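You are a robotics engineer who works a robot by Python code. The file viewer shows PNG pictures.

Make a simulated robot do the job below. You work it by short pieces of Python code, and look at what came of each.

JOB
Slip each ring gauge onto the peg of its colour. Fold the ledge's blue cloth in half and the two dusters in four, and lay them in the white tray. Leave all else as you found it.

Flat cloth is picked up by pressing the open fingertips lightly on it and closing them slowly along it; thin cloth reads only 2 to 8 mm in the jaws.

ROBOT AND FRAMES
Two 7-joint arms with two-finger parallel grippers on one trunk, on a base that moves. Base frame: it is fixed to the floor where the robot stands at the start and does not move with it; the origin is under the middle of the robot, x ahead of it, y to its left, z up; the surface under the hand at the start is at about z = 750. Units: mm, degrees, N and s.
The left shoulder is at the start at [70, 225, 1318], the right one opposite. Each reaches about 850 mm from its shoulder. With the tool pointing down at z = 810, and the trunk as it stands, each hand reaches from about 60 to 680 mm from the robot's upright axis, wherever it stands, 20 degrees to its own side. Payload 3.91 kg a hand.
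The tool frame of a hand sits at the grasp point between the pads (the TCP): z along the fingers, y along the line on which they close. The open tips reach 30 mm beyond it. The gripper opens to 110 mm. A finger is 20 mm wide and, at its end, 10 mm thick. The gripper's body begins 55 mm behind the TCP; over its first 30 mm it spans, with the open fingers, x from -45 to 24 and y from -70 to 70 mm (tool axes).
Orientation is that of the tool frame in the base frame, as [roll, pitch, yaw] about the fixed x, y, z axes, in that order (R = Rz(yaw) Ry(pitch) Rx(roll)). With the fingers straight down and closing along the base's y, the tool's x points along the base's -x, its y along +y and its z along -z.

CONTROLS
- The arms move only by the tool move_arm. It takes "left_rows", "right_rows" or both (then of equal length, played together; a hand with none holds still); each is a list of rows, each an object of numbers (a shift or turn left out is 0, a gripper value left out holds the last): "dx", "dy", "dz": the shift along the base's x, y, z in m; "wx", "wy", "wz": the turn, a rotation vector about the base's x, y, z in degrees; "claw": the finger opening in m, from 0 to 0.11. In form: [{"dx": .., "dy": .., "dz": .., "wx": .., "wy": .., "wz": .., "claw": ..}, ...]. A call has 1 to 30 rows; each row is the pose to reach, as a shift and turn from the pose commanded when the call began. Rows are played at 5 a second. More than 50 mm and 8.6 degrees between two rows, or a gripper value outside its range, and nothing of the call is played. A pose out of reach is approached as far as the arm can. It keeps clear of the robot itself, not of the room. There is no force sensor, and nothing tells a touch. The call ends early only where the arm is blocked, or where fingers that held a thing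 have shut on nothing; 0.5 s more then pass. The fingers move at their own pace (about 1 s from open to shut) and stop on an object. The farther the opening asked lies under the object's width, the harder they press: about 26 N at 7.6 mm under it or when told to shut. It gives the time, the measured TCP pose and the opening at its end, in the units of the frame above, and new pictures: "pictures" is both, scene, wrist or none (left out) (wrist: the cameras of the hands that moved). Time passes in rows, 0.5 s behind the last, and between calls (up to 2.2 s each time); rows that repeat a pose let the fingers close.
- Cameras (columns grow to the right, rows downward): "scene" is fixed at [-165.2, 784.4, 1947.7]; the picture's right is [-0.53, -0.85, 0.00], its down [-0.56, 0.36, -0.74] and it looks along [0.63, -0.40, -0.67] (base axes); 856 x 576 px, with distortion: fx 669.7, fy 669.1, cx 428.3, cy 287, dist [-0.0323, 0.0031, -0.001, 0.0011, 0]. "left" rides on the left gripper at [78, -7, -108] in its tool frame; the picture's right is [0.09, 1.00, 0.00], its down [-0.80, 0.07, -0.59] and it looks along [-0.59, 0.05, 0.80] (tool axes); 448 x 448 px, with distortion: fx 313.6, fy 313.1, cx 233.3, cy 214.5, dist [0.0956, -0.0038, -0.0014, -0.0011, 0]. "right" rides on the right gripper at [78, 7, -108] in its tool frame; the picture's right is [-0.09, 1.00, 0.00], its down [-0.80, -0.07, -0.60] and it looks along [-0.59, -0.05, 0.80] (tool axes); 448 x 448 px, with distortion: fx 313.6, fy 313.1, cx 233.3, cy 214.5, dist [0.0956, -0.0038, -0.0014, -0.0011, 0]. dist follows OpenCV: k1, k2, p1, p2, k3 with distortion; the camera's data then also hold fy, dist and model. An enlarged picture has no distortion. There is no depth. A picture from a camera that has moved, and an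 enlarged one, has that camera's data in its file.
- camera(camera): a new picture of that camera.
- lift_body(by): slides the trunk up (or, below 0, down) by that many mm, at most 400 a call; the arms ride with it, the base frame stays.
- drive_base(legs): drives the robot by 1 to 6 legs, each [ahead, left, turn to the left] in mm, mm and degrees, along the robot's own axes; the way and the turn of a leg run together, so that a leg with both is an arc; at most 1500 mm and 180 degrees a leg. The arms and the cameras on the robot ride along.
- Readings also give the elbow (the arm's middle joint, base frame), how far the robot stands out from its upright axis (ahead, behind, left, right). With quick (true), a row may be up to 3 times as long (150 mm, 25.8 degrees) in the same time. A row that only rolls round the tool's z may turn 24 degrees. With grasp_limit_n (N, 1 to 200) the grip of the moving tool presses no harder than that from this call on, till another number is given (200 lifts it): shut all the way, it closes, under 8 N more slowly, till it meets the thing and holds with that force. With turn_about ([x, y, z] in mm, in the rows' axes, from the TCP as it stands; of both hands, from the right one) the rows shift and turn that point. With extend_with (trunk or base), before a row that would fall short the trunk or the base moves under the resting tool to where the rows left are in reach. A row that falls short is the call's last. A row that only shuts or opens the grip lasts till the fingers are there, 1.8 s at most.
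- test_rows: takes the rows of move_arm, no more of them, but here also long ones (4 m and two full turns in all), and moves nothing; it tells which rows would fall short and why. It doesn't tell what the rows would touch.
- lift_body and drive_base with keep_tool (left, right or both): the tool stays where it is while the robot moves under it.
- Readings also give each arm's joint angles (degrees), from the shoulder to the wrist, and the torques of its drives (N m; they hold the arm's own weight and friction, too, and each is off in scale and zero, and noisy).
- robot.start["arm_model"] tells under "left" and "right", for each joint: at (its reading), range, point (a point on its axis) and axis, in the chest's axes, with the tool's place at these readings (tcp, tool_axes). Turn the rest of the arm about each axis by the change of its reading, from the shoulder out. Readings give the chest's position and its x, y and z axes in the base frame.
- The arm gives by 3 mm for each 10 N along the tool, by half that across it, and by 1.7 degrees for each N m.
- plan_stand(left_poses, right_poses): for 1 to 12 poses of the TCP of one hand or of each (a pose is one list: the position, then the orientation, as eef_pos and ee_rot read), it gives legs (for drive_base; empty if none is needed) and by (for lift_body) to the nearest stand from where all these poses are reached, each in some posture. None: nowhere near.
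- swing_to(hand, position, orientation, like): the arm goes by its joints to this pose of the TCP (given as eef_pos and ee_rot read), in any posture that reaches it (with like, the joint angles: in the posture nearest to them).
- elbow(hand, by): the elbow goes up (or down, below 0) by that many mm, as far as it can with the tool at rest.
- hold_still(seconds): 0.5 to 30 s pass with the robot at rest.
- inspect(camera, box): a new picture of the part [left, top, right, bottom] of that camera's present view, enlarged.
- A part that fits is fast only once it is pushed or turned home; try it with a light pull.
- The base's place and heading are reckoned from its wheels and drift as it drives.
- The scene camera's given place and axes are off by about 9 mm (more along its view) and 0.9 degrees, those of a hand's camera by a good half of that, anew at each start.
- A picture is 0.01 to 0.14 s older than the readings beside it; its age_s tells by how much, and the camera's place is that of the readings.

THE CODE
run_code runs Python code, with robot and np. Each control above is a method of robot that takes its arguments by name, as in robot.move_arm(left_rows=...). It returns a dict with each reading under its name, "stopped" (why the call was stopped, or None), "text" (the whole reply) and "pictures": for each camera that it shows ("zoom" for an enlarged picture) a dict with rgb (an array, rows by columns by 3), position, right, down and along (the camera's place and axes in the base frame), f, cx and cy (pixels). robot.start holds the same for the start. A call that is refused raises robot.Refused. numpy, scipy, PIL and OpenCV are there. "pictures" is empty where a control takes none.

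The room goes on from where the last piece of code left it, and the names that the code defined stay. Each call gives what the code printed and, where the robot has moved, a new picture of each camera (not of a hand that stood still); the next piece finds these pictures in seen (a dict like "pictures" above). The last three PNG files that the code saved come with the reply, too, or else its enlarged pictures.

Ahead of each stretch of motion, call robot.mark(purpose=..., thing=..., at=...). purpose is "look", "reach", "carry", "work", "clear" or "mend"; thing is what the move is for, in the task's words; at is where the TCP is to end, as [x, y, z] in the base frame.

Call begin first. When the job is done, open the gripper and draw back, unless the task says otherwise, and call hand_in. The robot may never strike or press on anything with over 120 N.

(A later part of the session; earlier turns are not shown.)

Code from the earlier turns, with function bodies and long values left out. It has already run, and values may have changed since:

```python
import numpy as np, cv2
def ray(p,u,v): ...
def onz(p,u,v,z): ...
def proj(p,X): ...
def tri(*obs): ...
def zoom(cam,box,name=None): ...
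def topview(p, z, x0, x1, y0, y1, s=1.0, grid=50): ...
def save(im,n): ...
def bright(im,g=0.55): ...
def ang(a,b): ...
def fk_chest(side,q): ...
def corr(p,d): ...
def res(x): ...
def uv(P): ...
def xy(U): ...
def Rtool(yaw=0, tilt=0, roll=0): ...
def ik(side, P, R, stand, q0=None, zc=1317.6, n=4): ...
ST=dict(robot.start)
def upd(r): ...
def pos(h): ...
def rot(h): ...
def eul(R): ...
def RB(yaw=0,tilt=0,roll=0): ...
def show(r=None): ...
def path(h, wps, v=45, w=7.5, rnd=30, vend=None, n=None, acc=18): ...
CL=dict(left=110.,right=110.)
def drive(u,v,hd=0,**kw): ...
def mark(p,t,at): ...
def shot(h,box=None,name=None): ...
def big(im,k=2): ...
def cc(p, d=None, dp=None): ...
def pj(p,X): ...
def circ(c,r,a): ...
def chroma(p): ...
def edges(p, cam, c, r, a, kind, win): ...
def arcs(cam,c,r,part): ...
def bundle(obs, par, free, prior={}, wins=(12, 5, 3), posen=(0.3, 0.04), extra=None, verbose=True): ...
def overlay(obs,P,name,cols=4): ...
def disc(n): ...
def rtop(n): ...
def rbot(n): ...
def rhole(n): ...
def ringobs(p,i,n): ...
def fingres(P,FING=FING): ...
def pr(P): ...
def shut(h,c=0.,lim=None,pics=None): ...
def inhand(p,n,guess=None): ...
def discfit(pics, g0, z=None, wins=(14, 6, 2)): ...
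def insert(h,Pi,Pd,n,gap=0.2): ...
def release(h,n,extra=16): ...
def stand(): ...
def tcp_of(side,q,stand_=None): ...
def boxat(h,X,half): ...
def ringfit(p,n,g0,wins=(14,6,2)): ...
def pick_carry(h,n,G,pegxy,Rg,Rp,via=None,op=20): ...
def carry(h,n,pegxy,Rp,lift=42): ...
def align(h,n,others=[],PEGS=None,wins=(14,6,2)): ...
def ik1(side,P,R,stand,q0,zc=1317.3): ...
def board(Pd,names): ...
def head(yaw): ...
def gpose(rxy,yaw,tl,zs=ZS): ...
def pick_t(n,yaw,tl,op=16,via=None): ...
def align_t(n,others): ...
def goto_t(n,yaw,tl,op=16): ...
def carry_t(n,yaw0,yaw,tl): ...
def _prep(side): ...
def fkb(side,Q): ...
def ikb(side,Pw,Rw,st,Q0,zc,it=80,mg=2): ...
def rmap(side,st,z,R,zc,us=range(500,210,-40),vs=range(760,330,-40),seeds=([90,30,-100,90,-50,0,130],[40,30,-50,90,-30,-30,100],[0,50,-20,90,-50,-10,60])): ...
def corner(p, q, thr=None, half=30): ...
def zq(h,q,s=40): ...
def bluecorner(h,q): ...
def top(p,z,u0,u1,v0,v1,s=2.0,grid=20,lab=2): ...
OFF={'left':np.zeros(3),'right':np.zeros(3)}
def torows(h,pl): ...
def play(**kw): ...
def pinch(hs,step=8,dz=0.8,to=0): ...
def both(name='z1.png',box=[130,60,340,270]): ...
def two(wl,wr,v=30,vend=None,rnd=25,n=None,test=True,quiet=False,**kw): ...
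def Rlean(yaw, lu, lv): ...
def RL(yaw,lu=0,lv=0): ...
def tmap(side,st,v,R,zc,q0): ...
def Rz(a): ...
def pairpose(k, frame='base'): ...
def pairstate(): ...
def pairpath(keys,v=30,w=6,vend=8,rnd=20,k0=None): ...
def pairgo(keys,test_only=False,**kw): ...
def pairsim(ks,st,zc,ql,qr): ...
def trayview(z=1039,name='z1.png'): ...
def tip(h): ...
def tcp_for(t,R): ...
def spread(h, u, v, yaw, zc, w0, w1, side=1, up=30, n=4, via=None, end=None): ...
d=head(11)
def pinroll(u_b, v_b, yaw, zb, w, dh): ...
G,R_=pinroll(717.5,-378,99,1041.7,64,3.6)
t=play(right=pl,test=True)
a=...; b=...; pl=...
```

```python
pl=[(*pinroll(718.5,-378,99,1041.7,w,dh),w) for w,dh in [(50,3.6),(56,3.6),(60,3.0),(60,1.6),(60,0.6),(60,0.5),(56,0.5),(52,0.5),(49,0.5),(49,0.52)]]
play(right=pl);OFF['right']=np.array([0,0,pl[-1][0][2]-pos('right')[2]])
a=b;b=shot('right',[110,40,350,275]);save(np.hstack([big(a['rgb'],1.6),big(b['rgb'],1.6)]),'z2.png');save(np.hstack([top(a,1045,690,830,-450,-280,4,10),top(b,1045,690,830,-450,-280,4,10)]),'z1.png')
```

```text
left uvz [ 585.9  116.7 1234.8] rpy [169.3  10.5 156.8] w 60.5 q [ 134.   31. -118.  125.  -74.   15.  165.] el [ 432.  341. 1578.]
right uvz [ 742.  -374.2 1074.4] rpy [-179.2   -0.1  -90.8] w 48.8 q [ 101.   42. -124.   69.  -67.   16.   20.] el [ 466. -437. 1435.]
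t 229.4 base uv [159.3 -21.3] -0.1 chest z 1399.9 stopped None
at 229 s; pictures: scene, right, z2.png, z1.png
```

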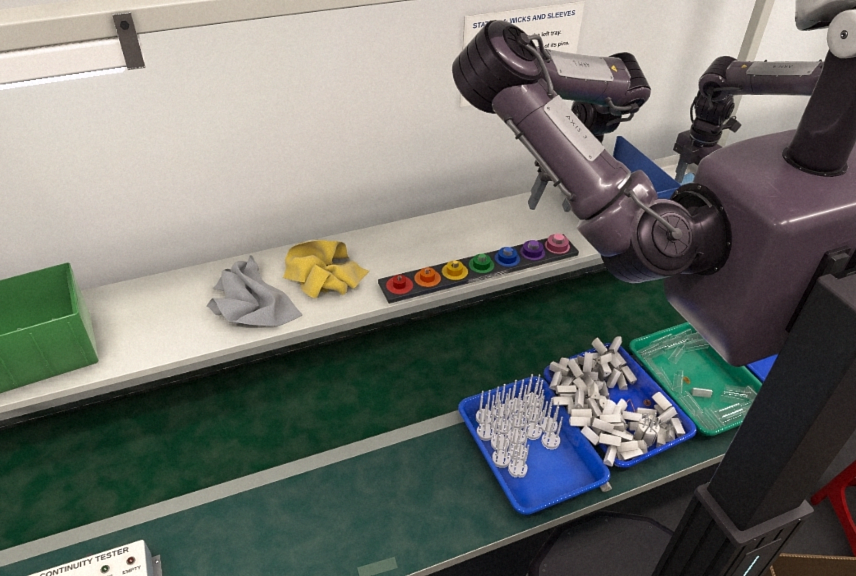

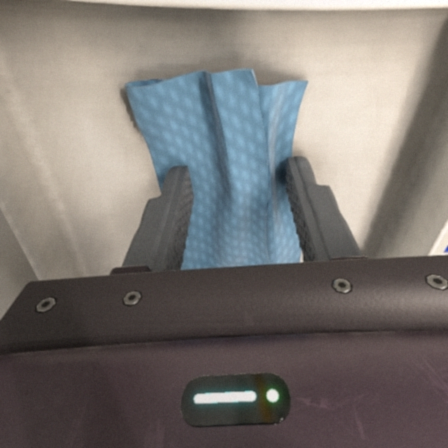

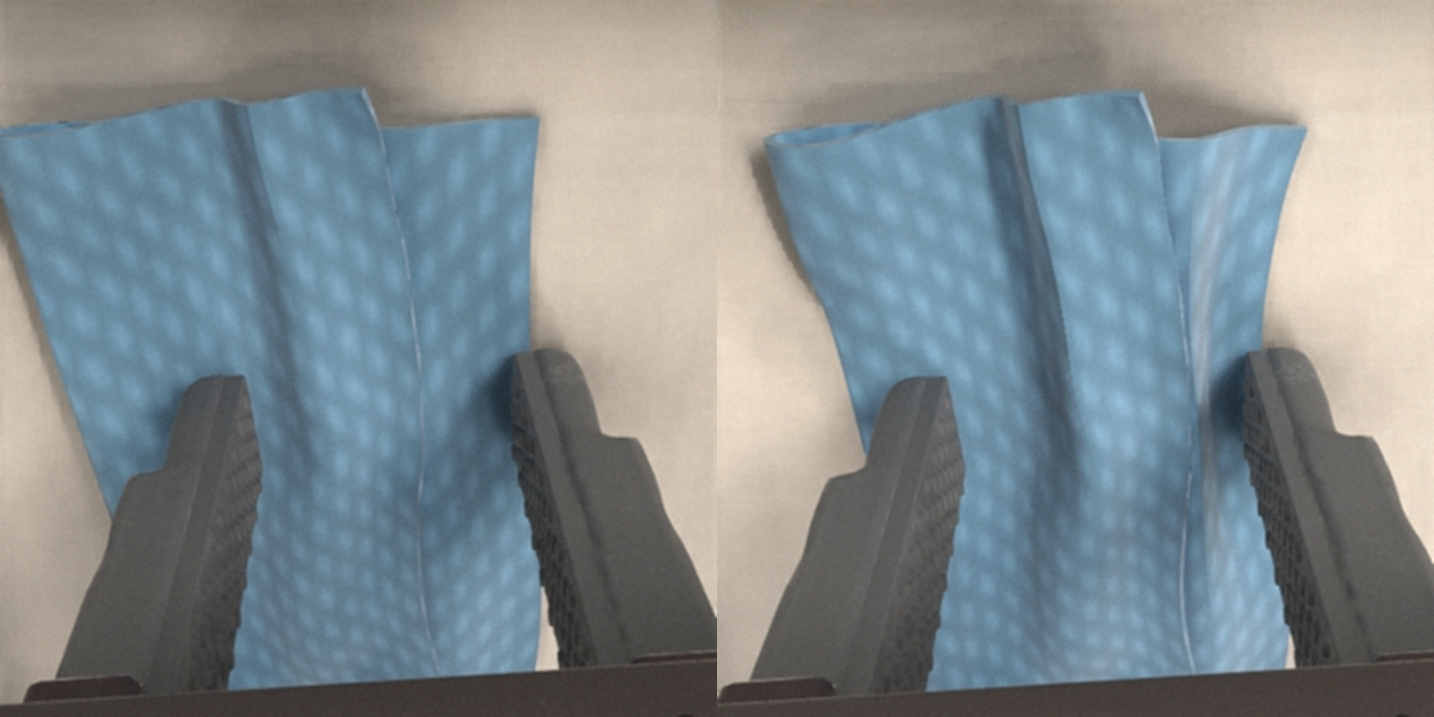

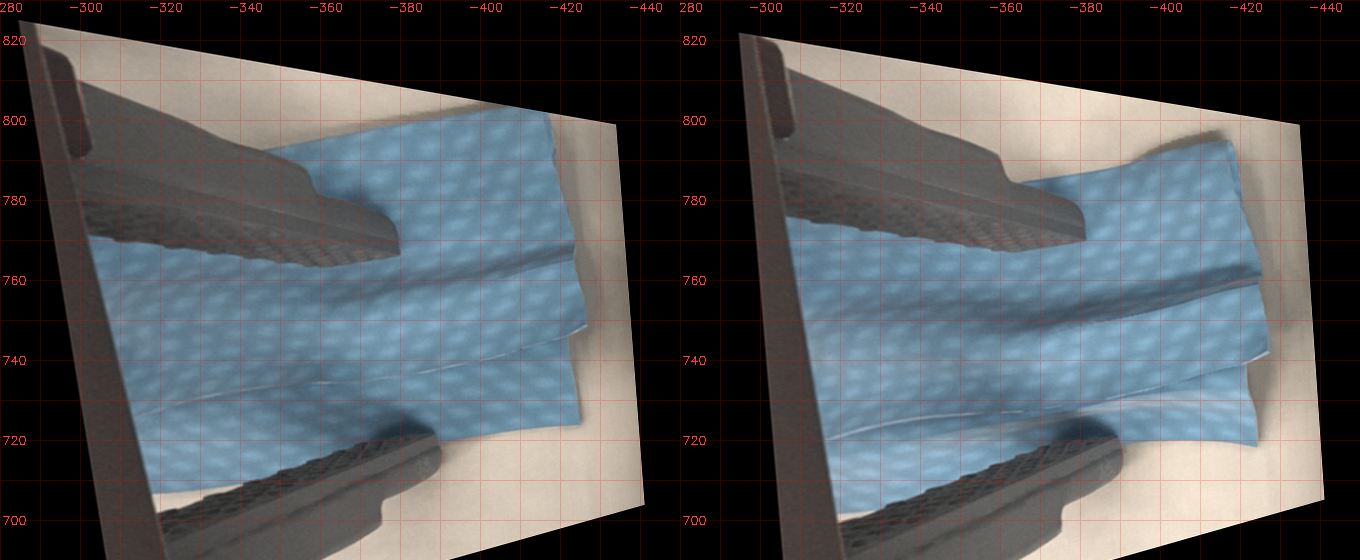

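```python
import inspect as _i
show()
```

```text
left uvz [ 585.9  116.7 1234.8] rpy [169.3  10.5 156.8] w 60.5 q [ 134.   31. -118.  125.  -74.   15.  165.] el [ 432.  341. 1578.]
right uvz [ 742.  -374.2 1074.4] rpy [-179.2   -0.1  -90.8] w 48.8 q [ 101.   42. -124.   69.  -67.   16.   20.] el [ 466. -437. 1435.]
t 229.4 base uv [159.3 -21.3] -0.1 chest z 1399.9 stopped None
at 229 s; pictures: none, as the robot has not moved
```

```python
print(OFF,CL)
b=shot('right',None,'z1.png')
save(top(b,1041,640,860,-470,-230,3),'z2.png')
s=robot.camera(camera='scene')['pictures']['scene'];save(s['rgb'],'z3.png')
```

```text
{'left': array([0., 0., 0.]), 'right': array([ 0. ,  0. , -2.4])} {'left': 60.0, 'right': 49}
at 229 s; pictures: z1.png, z2.png, z3.png
```

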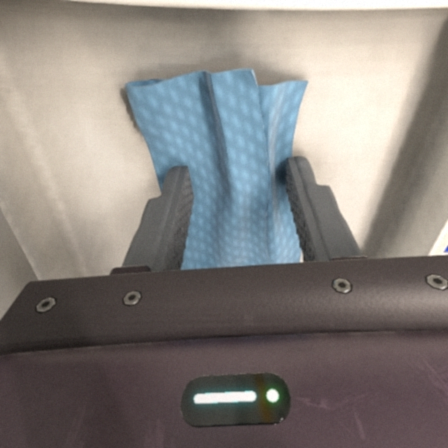

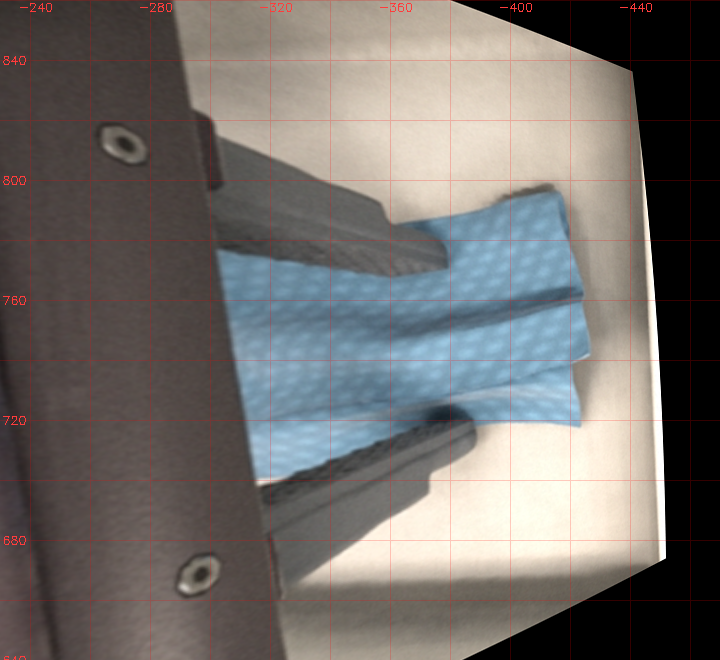

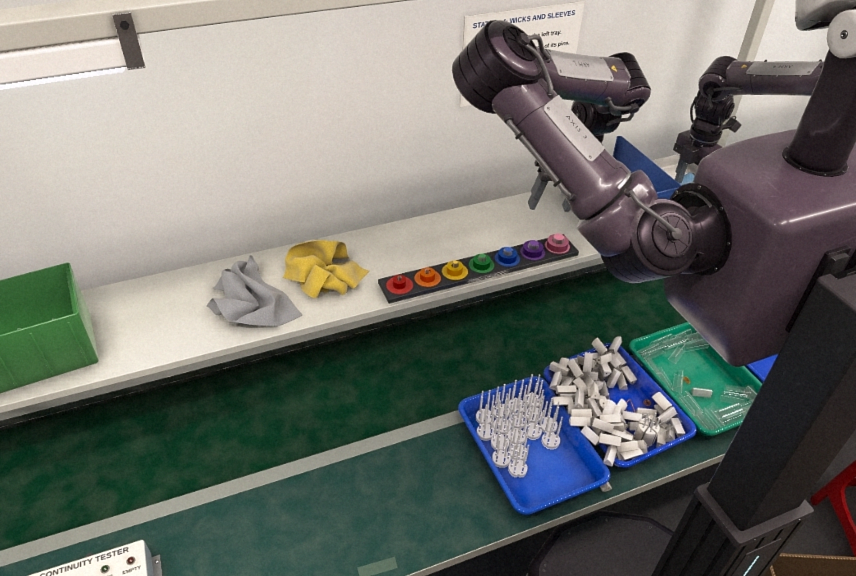

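```python
b=shot('right',[110,40,330,260],'z1.png')
print(b['rgb'].shape)
save(top(b,1041,690,820,-450,-330,7,grid=10),'z2.png')
```

```text
(448, 448, 3)
at 229 s; pictures: z1.png, z2.png
```

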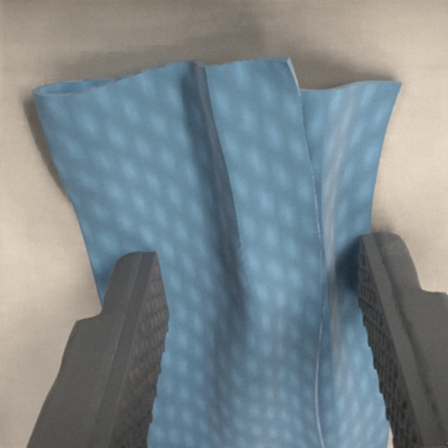

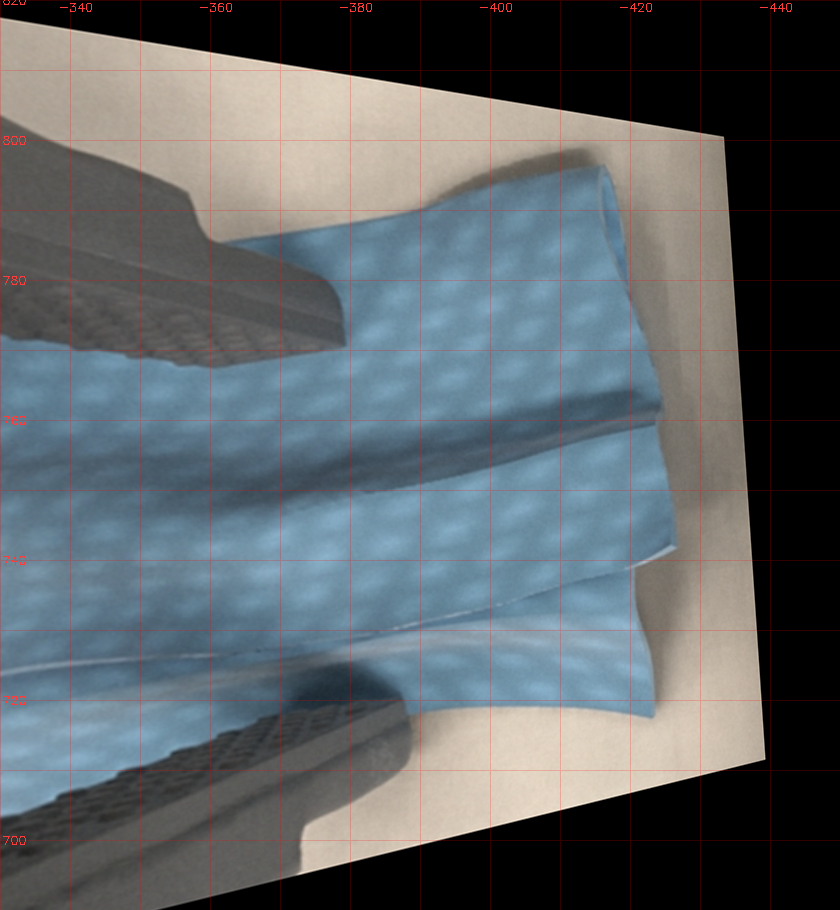

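```python
mark('work','blue cloth',pinroll(718.5,-378,99,1041.7,60,0.5)[0])
pl=[(*pinroll(718.5,-378,99,1041.7,w,0.5),w) for w in (52,56,60)]
pl.append(pl[-1])
play(right=pl);OFF['right']=np.array([0,0,pl[-1][0][2]-pos('right')[2]]);print(OFF)
b=shot('right',[110,40,330,260],'z1.png')
save(top(b,1041,690,820,-450,-330,7,grid=10),'z2.png')
```

```text
left uvz [ 585.7  116.8 1234.8] rpy [169.3  10.5 156.8] w 60.5 q [ 134.   31. -118.  125.  -74.   15.  165.] el [ 432.  341. 1578.]
right uvz [ 747.5 -373.8 1074.3] rpy [-179.5    0.2  -90.7] w 59.5 q [ 101.   40. -124.   67.  -67.   18.   19.] el [ 471. -431. 1433.]
t 230.3 base uv [159.2 -21.3] -0.1 chest z 1399.9 stopped None
{'left': array([0., 0., 0.]), 'right': array([ 0. ,  0. , -2.4])}
at 230 s; pictures: scene, right, z1.png, z2.png
```

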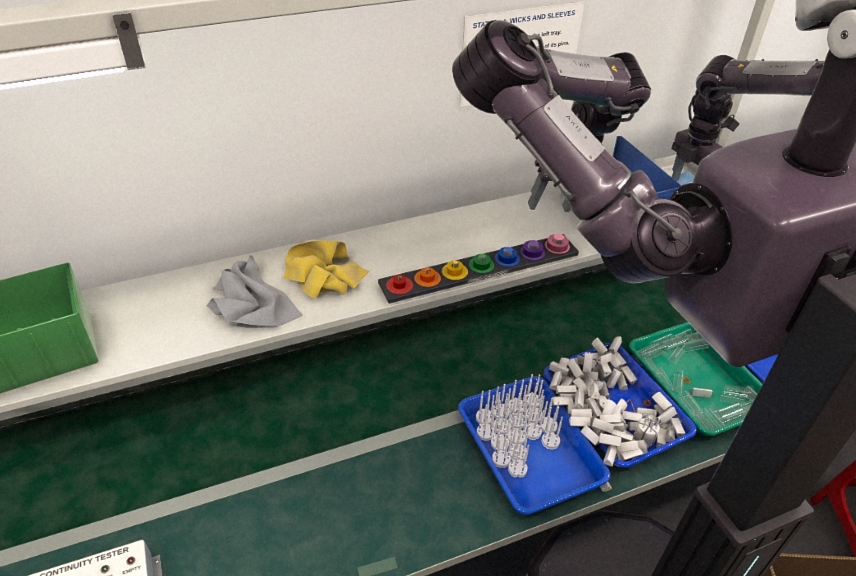

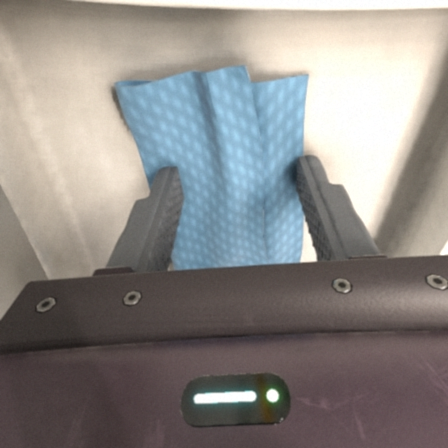

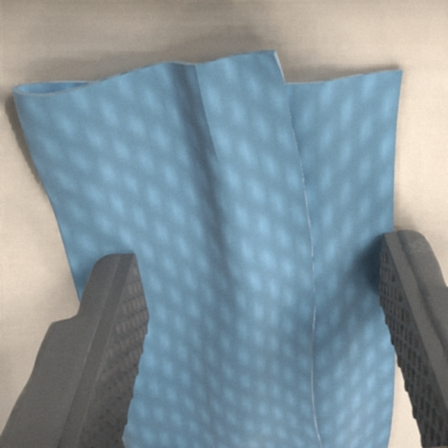

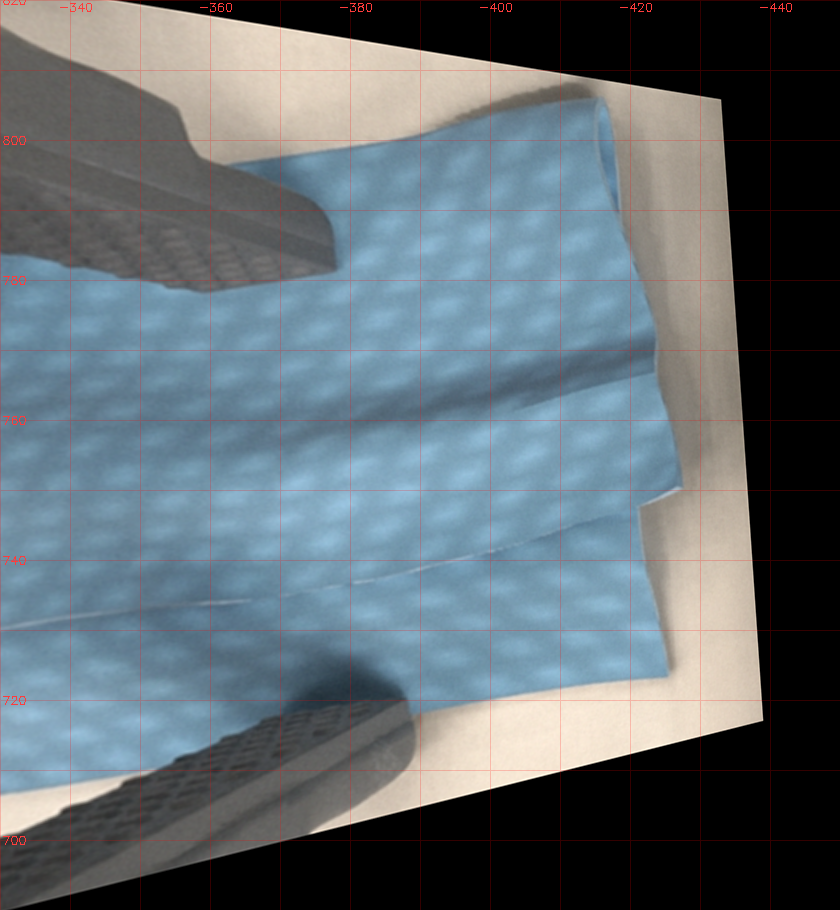

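```python
b=shot('right',[224,0,448,290],'z1.png')
save(np.hstack([top(b,1041,640,760,-460,-300,4,grid=10),top(b,1068,640,760,-460,-300,4,grid=10)]),'z2.png')
print(uv(cc(b)['position']))
b2=shot('right',[190,50,300,160],'z3.png')
```

```text
[ 755.7 -457.  1185.8]
at 230 s; pictures: z1.png, z2.png, z3.png
```

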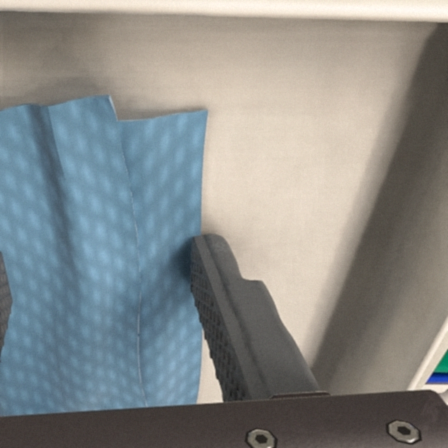

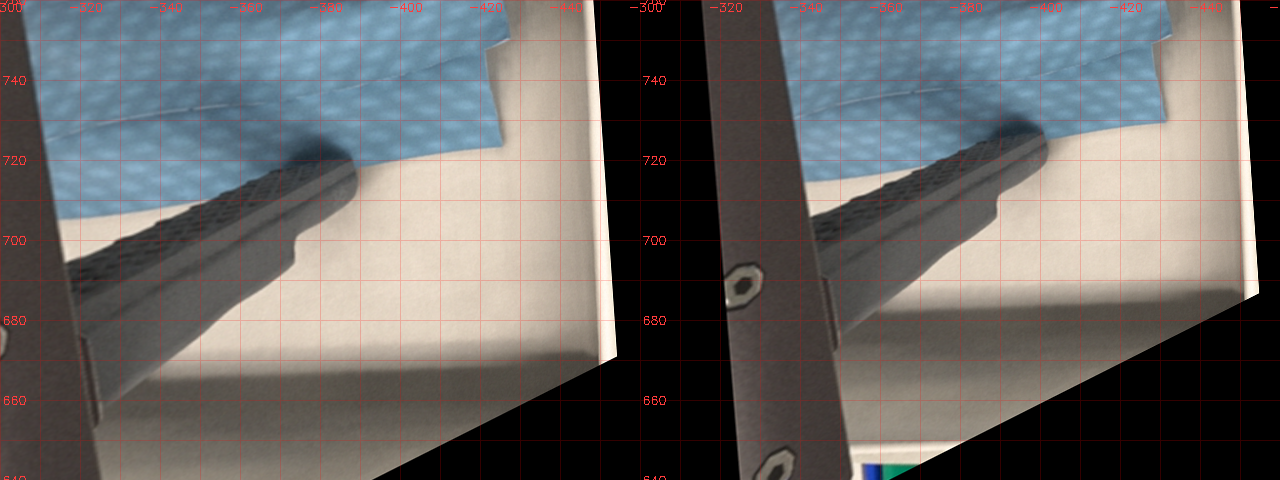

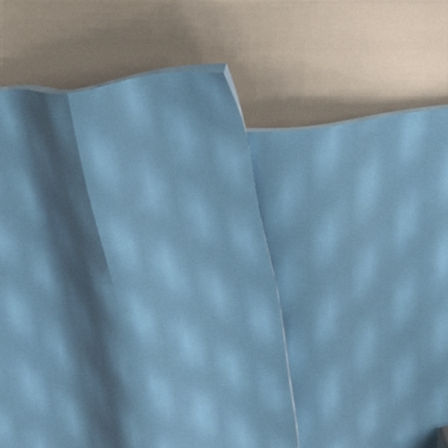

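```python
P0,R0=pinroll(718.5,-378,99,1041.7,60,0.5)
R1=Rz(-3.4)@R0
P1=P0+xy([-41,1,0.3])
Ph=xy([712,-408,1100]);Rh=RL(100)
mark('work','blue cloth',Ph)
pl=[]
for s_ in [0.08,0.25,0.5,0.75,0.93,1,1]:
    pl.append((P0+(P1-P0)*s_,Rz(-3.4*s_)@R0,60))
pl+=[(P1+[0,0,5],R1,60),(P1+[0,0,16],R1,60),((P1+[0,0,30]+Ph)/2,Rz(-1)@R0,50),(Ph,Rh,40)]
t=play(right=pl,test=True)
if 'every row' in t['text']: play(right=pl)
b=shot('right',[130,40,350,260],'z1.png');B1=b
save(top(b,1043,640,790,-450,-320,6,grid=10),'z2.png')
```

```text
11 rows: every row is in reach
left uvz [ 585.7  116.6 1234.8] rpy [169.3  10.5 156.8] w 60.5 q [ 134.   32. -118.  125.  -74.   16.  165.] el [ 432.  342. 1578.]
right uvz [ 711.6 -408.  1100.9] rpy [179.6  -0.3 -90. ] w 39.5 q [ 107.   49. -125.   76.  -71.   16.   16.] el [ 437. -465. 1450.]
t 233.3 base uv [159.3 -21.3] -0.1 chest z 1399.3 stopped None
at 233 s; pictures: scene, right, z1.png, z2.png
```

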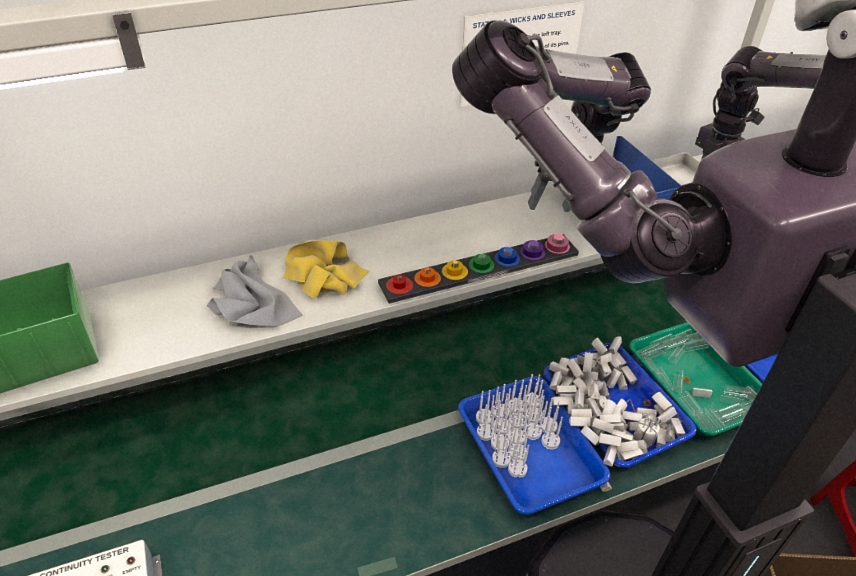

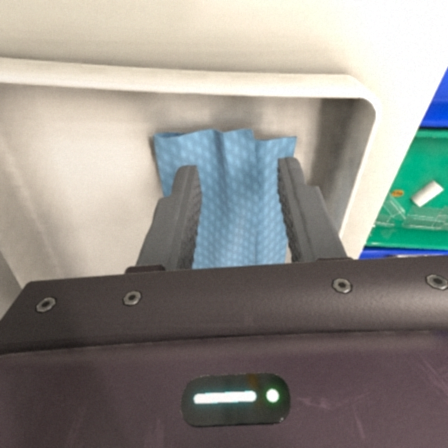

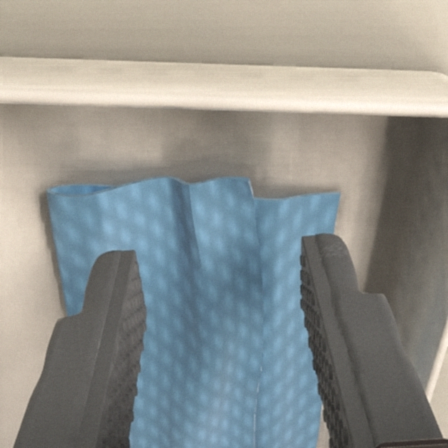

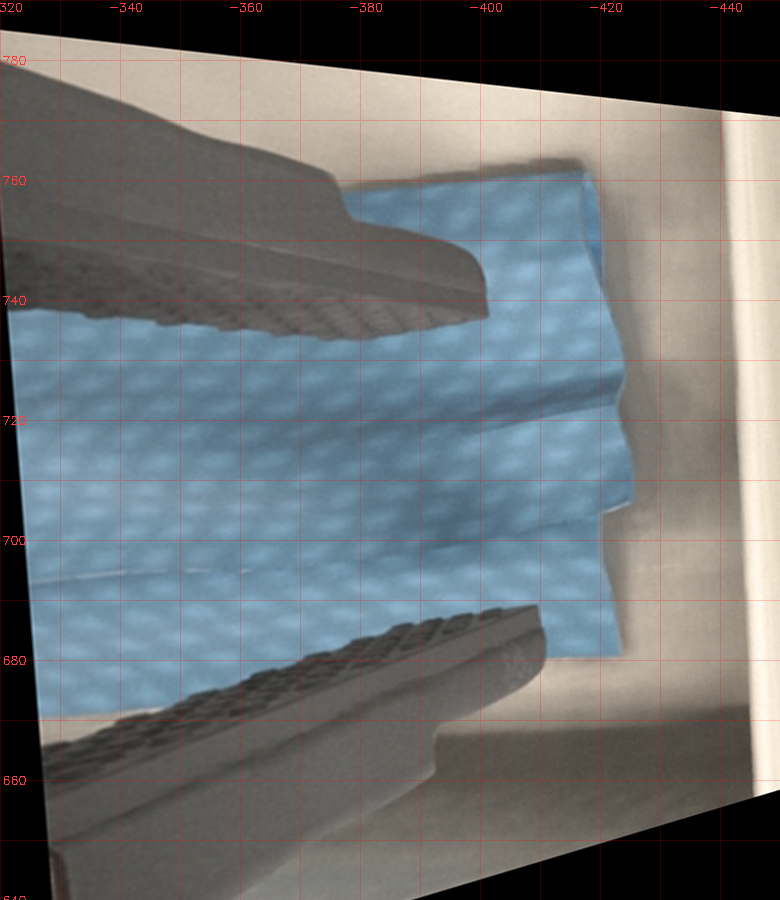

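```python
def pinA(u,v,yaw,za,w,lu):
    R=Rz(yaw-90-9.8)@Rlean(90,lu,0)
    tipc=xy([u,v,za])+R[:,1]*w/2
    return tipc-30*R[:,2],R
G,RG=pinA(729.5,-409,101,1043.6,30,-4)
mark('reach','blue cloth',G)
pl=path('right',[(G+[0,0,10],RG,30),(G,None,None)],v=20,vend=3,rnd=6)
play(right=pl,quiet=True);print(pos('right')-G,ST['right_gripper_width']);OFF['right']=np.array([0,0,G[2]-pos('right')[2]])
b=shot('right',[170,80,310,220],'z1.png')
```

```text
[-0.2  0.3  1.7] 29.8
at 234 s; pictures: scene, right, z1.png
```

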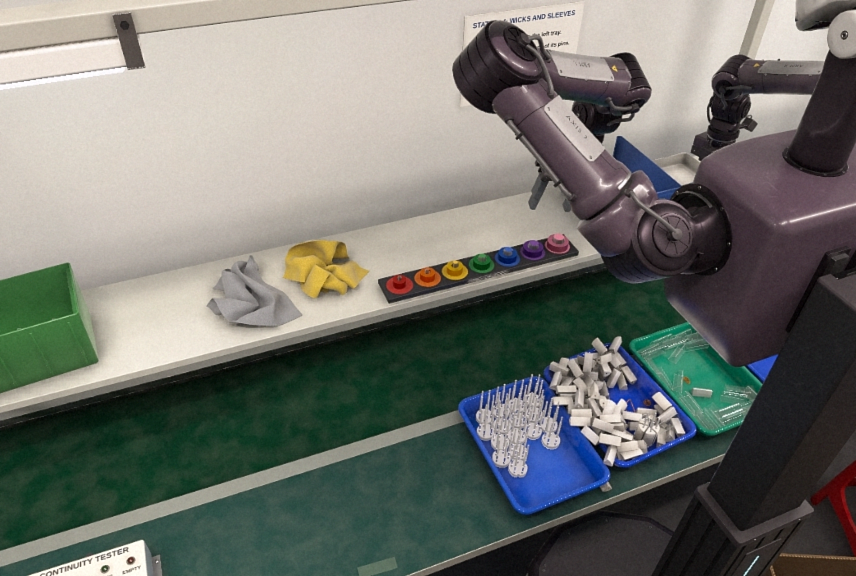

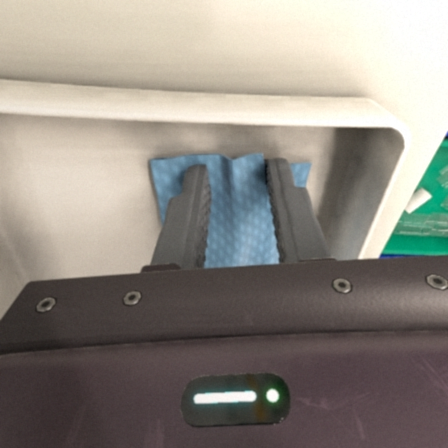

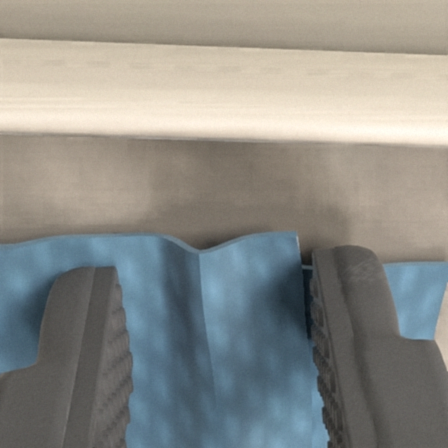

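```python
mark('work','blue cloth',pinA(729.5,-409,101,1044,14,-4)[0])
pl=[(*pinA(729.5,-409,101,1044.0,w,-4),w) for w in (26,22,18,14)]
pl.append(pl[-1])
play(right=pl,quiet=True);print(pos('right')-pl[-1][0],ST['right_gripper_width']);OFF['right']=np.array([0,0,pl[-1][0][2]-pos('right')[2]])
b=shot('right',[170,80,310,220],'z1.png')
```

```text
[0.4 0.3 1.5] 12.2
at 235 s; pictures: scene, right, z1.png
```

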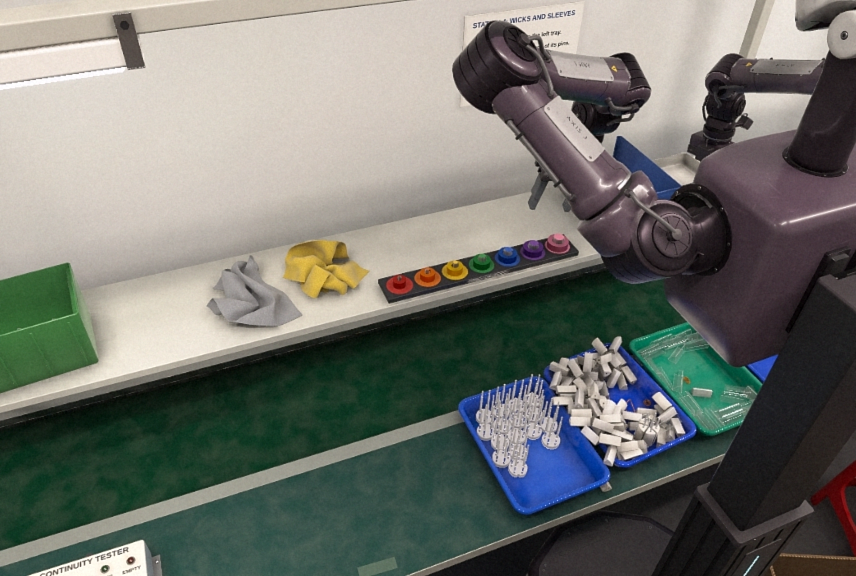

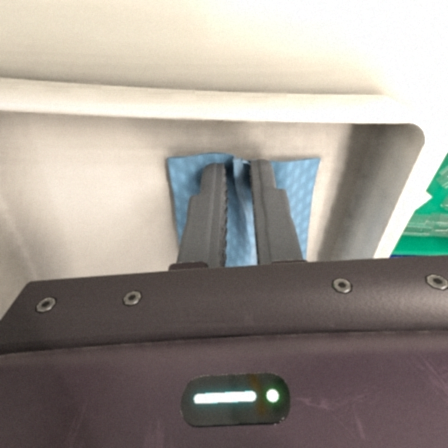

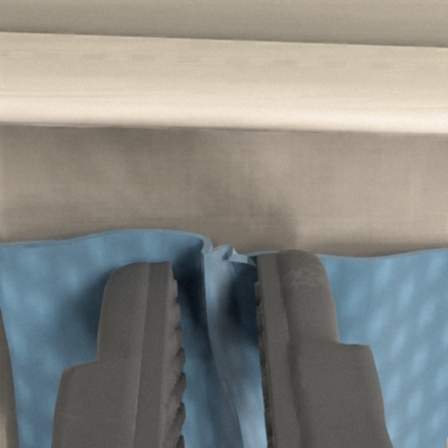

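```python
b=shot('right',[205,130,280,205]);save(big(bright(b['rgb']) if False else b['rgb'],2),'z1.png')
```

```text
at 235 s; pictures: z1.png
```

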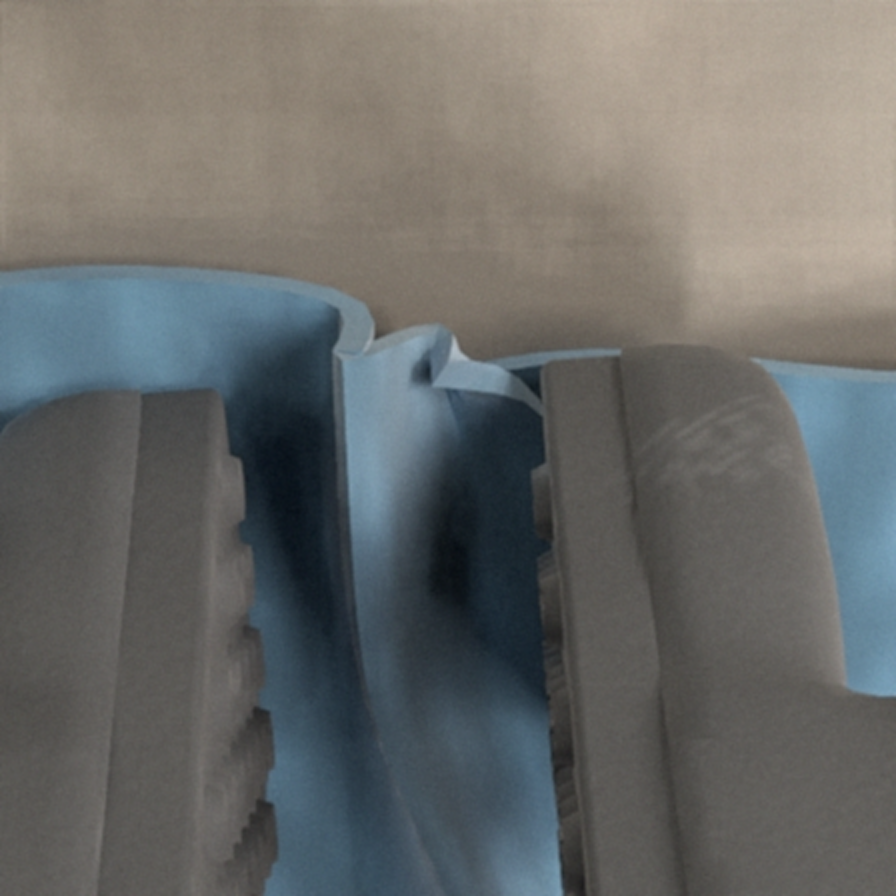

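```python
Pc,Rc=pinA(729.5,-409,101,1046.3,11,-4)
pl=[(Pc-[0,0,1.0],Rc,9),(Pc,Rc,4),(Pc,Rc,0),(Pc,Rc,0),(Pc,Rc,0)]
play(right=pl,quiet=True);print(pos('right')-Pc,ST['right_gripper_width'])
b=shot('right',[170,80,310,220],'z1.png')
if ST['right_gripper_width']>0.8:
    Rn=Rz(99-90-9.8)@Rlean(90,-8,0);T=xy([704,-410,1049.5]);Pn=T-30*Rn[:,2]
    mark('work','blue cloth',Pn)
    pl=path('right',[(Pc+[0,0,3],Rc,0),(Pn,Rn,0)],v=8,vend=4,rnd=3)
    play(right=pl,quiet=True);print(tip('right'),ST['right_gripper_width'])
    b=shot('right',[130,60,380,310],'z2.png')
    save(top(b,1043,640,790,-450,-300,5,grid=10),'z3.png')
```

```text
[-0.2 -0.4 -0.2] 2.5
[ 704.9 -410.1 1049. ] 2.5
at 238 s; pictures: scene, right, z1.png, z2.png, z3.png
```

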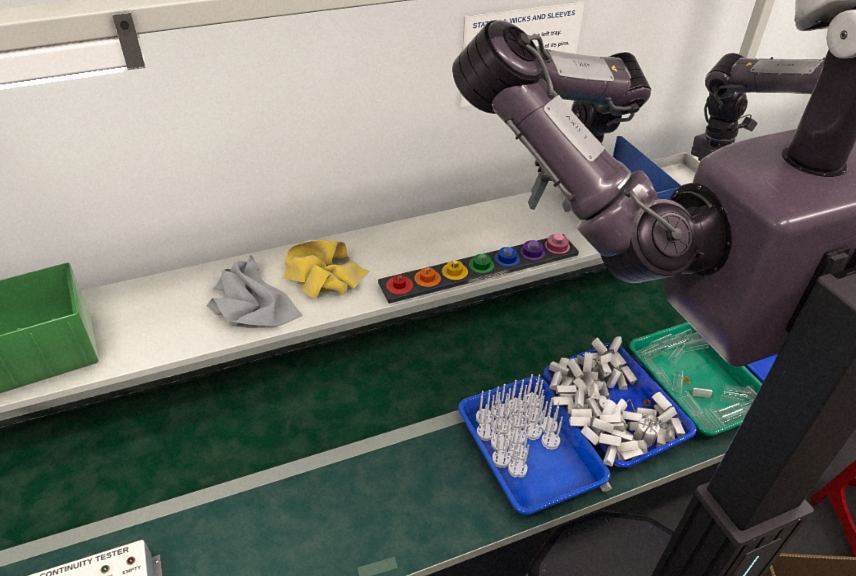

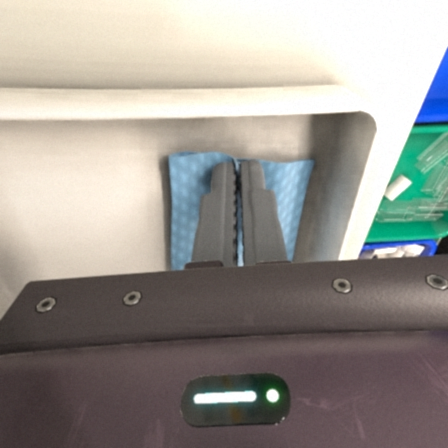

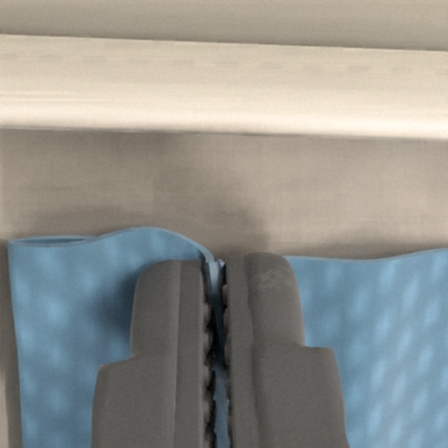

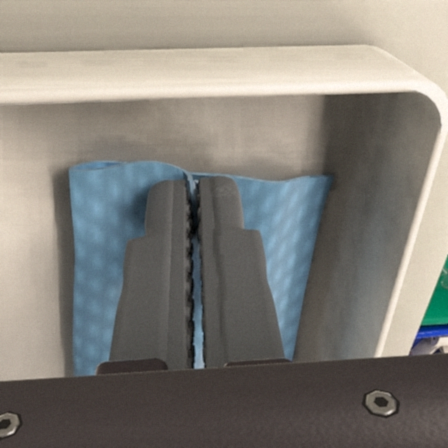

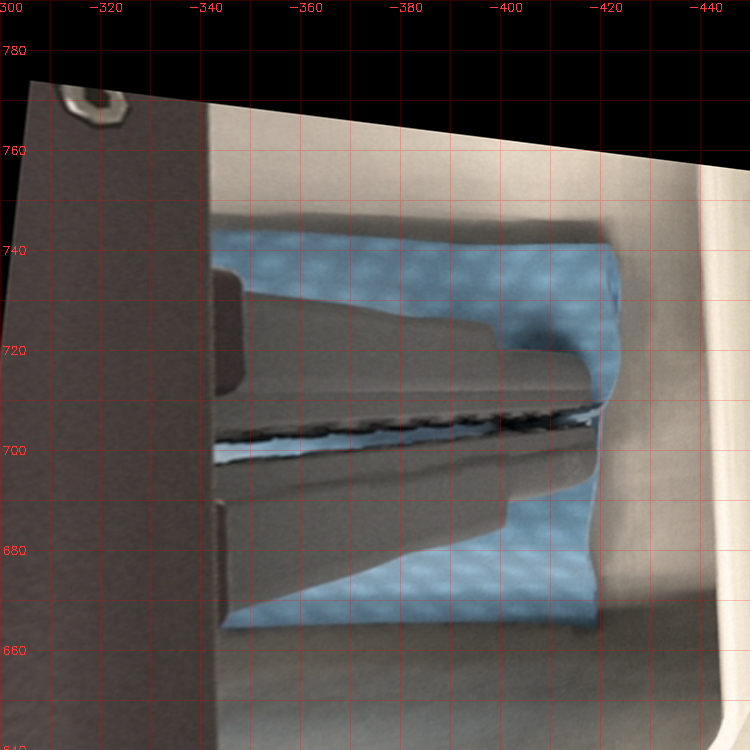

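```python
Rn=Rz(96-90-9.8)@Rlean(90,-10,0);T=xy([688,-411,1049.0]);Pn=T-30*Rn[:,2]
mark('work','blue cloth',Pn)
pl=path('right',[(Pn,Rn,0)],v=6,vend=4)
play(right=pl,quiet=True);print(tip('right'),ST['right_gripper_width'])
b=shot('right',[130,60,380,310],'z2.png')
save(top(b,1043,630,780,-450,-300,5,grid=10),'z3.png')
```

```text
[ 687.9 -410.8 1049.3] 2.5
at 239 s; pictures: scene, right, z2.png, z3.png
```

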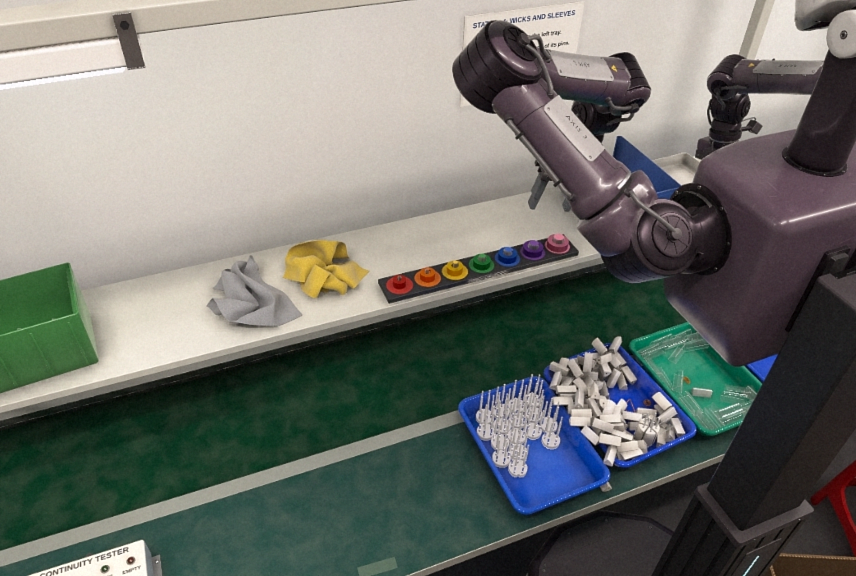

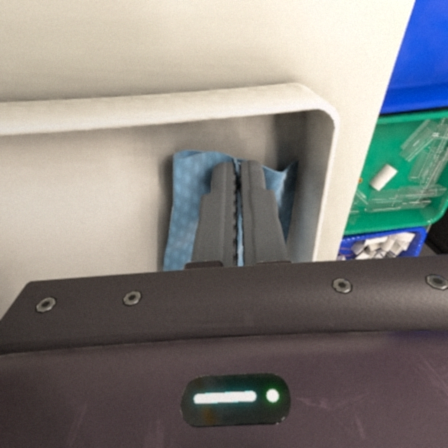

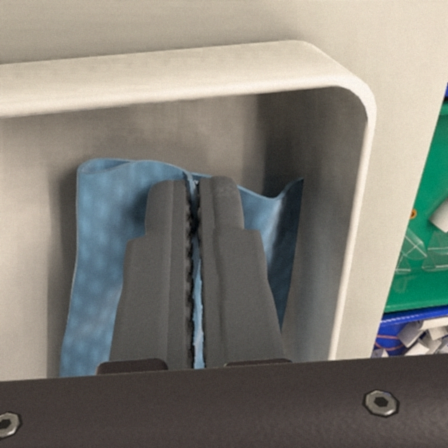

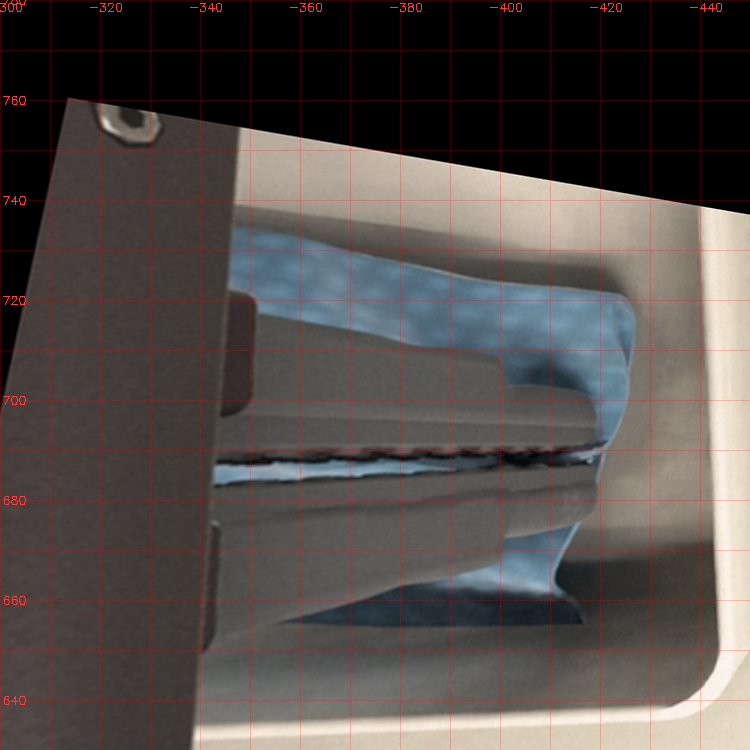

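```python
Rn=Rz(96-90-9.8)@Rlean(90,-10,0)
T1=xy([700,-409,1066]);T2=xy([694,-405,1088])
mark('work','blue cloth',T2-30*Rn[:,2])
pl=path('right',[(T1-30*Rn[:,2],Rn,0),(T2-30*Rn[:,2],Rn,0)],v=12,vend=6,rnd=10)
play(right=pl,quiet=True);print(tip('right'),ST['right_gripper_width'])
b=shot('right',[130,60,380,310]);save(big(b['rgb'],2),'z2.png')
save(top(b,1043,630,780,-450,-260,4,grid=10),'z3.png')
```

```text
[ 693.1 -405.2 1088. ] 2.5
at 240 s; pictures: scene, right, z2.png, z3.png
```

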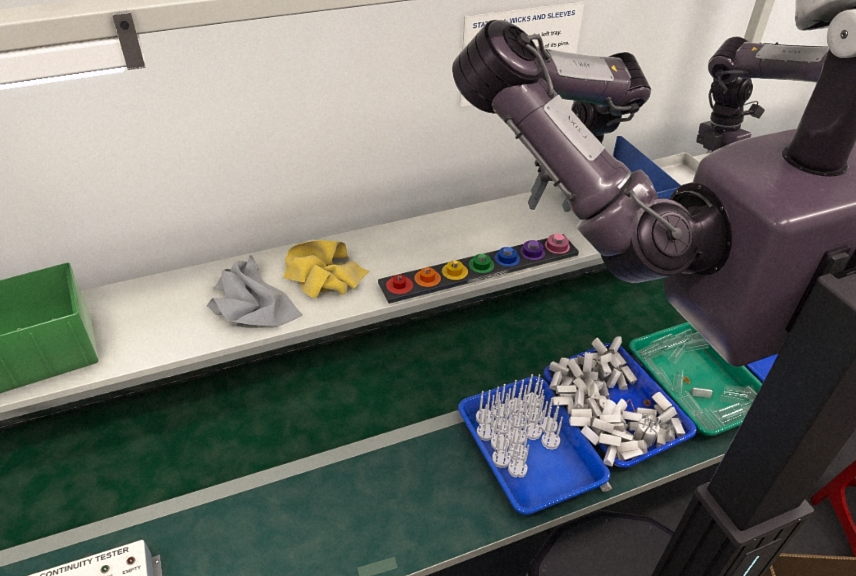

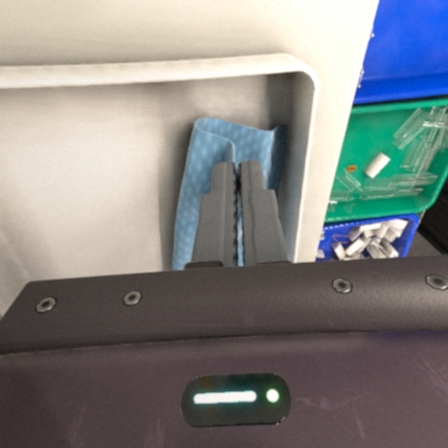

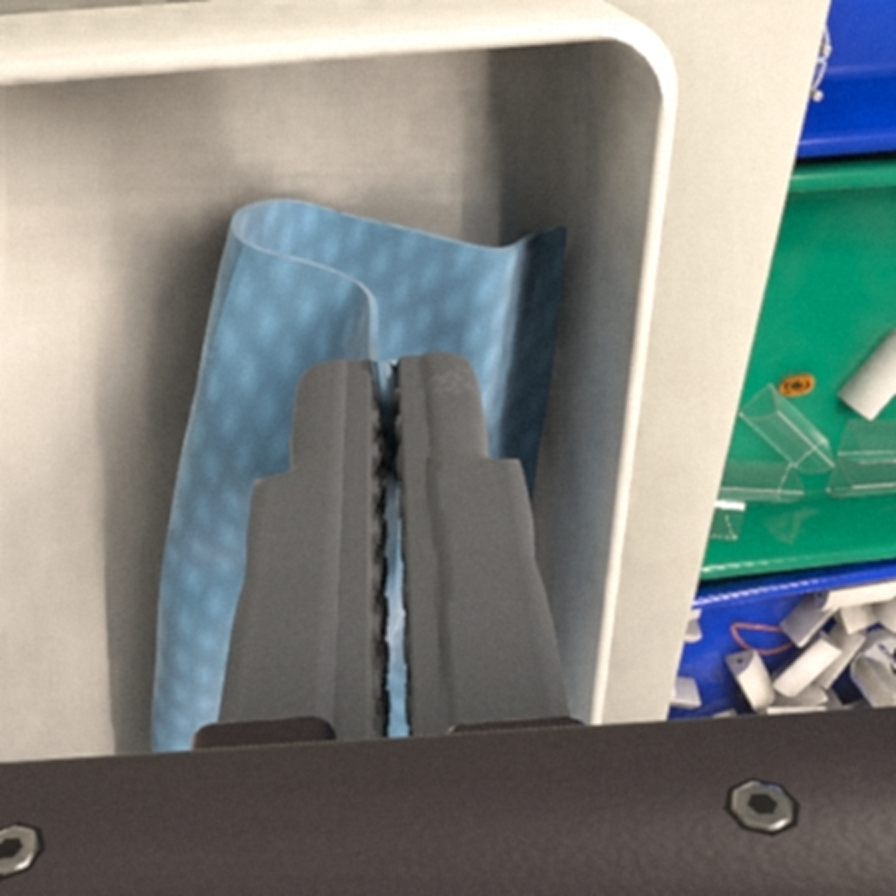

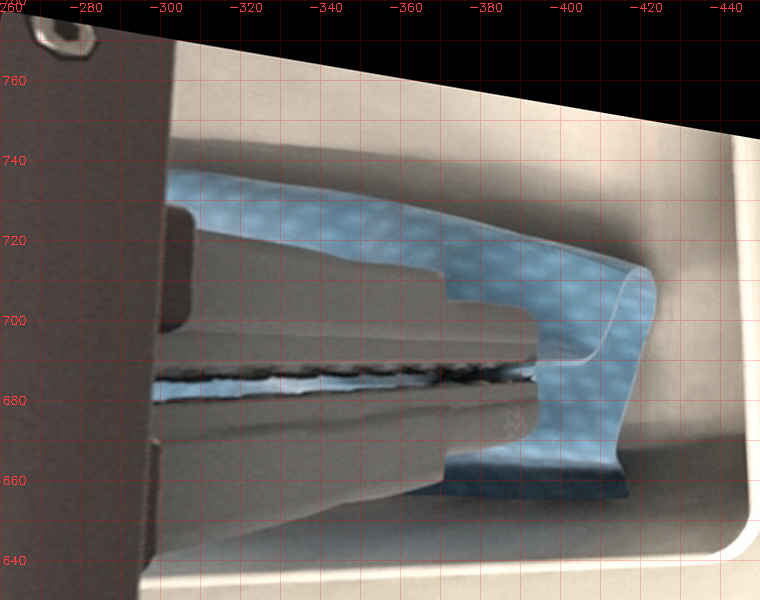

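```python
Ra=Rz(95-90-9.8)@Rlean(90,-6,0);Rb_=Rz(94-90-9.8)@Rlean(90,-1,0)
T1=xy([683,-408,1070]);T2=xy([680,-410,1052]);T3=xy([681,-410,1042.8])
mark('work','blue cloth',T3-30*Rb_[:,2])
pl=path('right',[(T1-30*Ra[:,2],Ra,0),(T2-30*Rb_[:,2],Rb_,0),(T3-30*Rb_[:,2],Rb_,0)],v=10,vend=3,rnd=8)
play(right=pl,quiet=True);print(tip('right'),ST['right_gripper_width']);OFF['right']=np.array([0,0,pl[-1][0][2]-pos('right')[2]])
b=shot('right',[130,60,380,310]);save(big(b['rgb'],2),'z2.png')
save(top(b,1043,630,780,-450,-260,4,grid=10),'z3.png')
```

```text
[ 680.7 -409.5 1046.1] 2.5
at 242 s; pictures: scene, right, z2.png, z3.png
```

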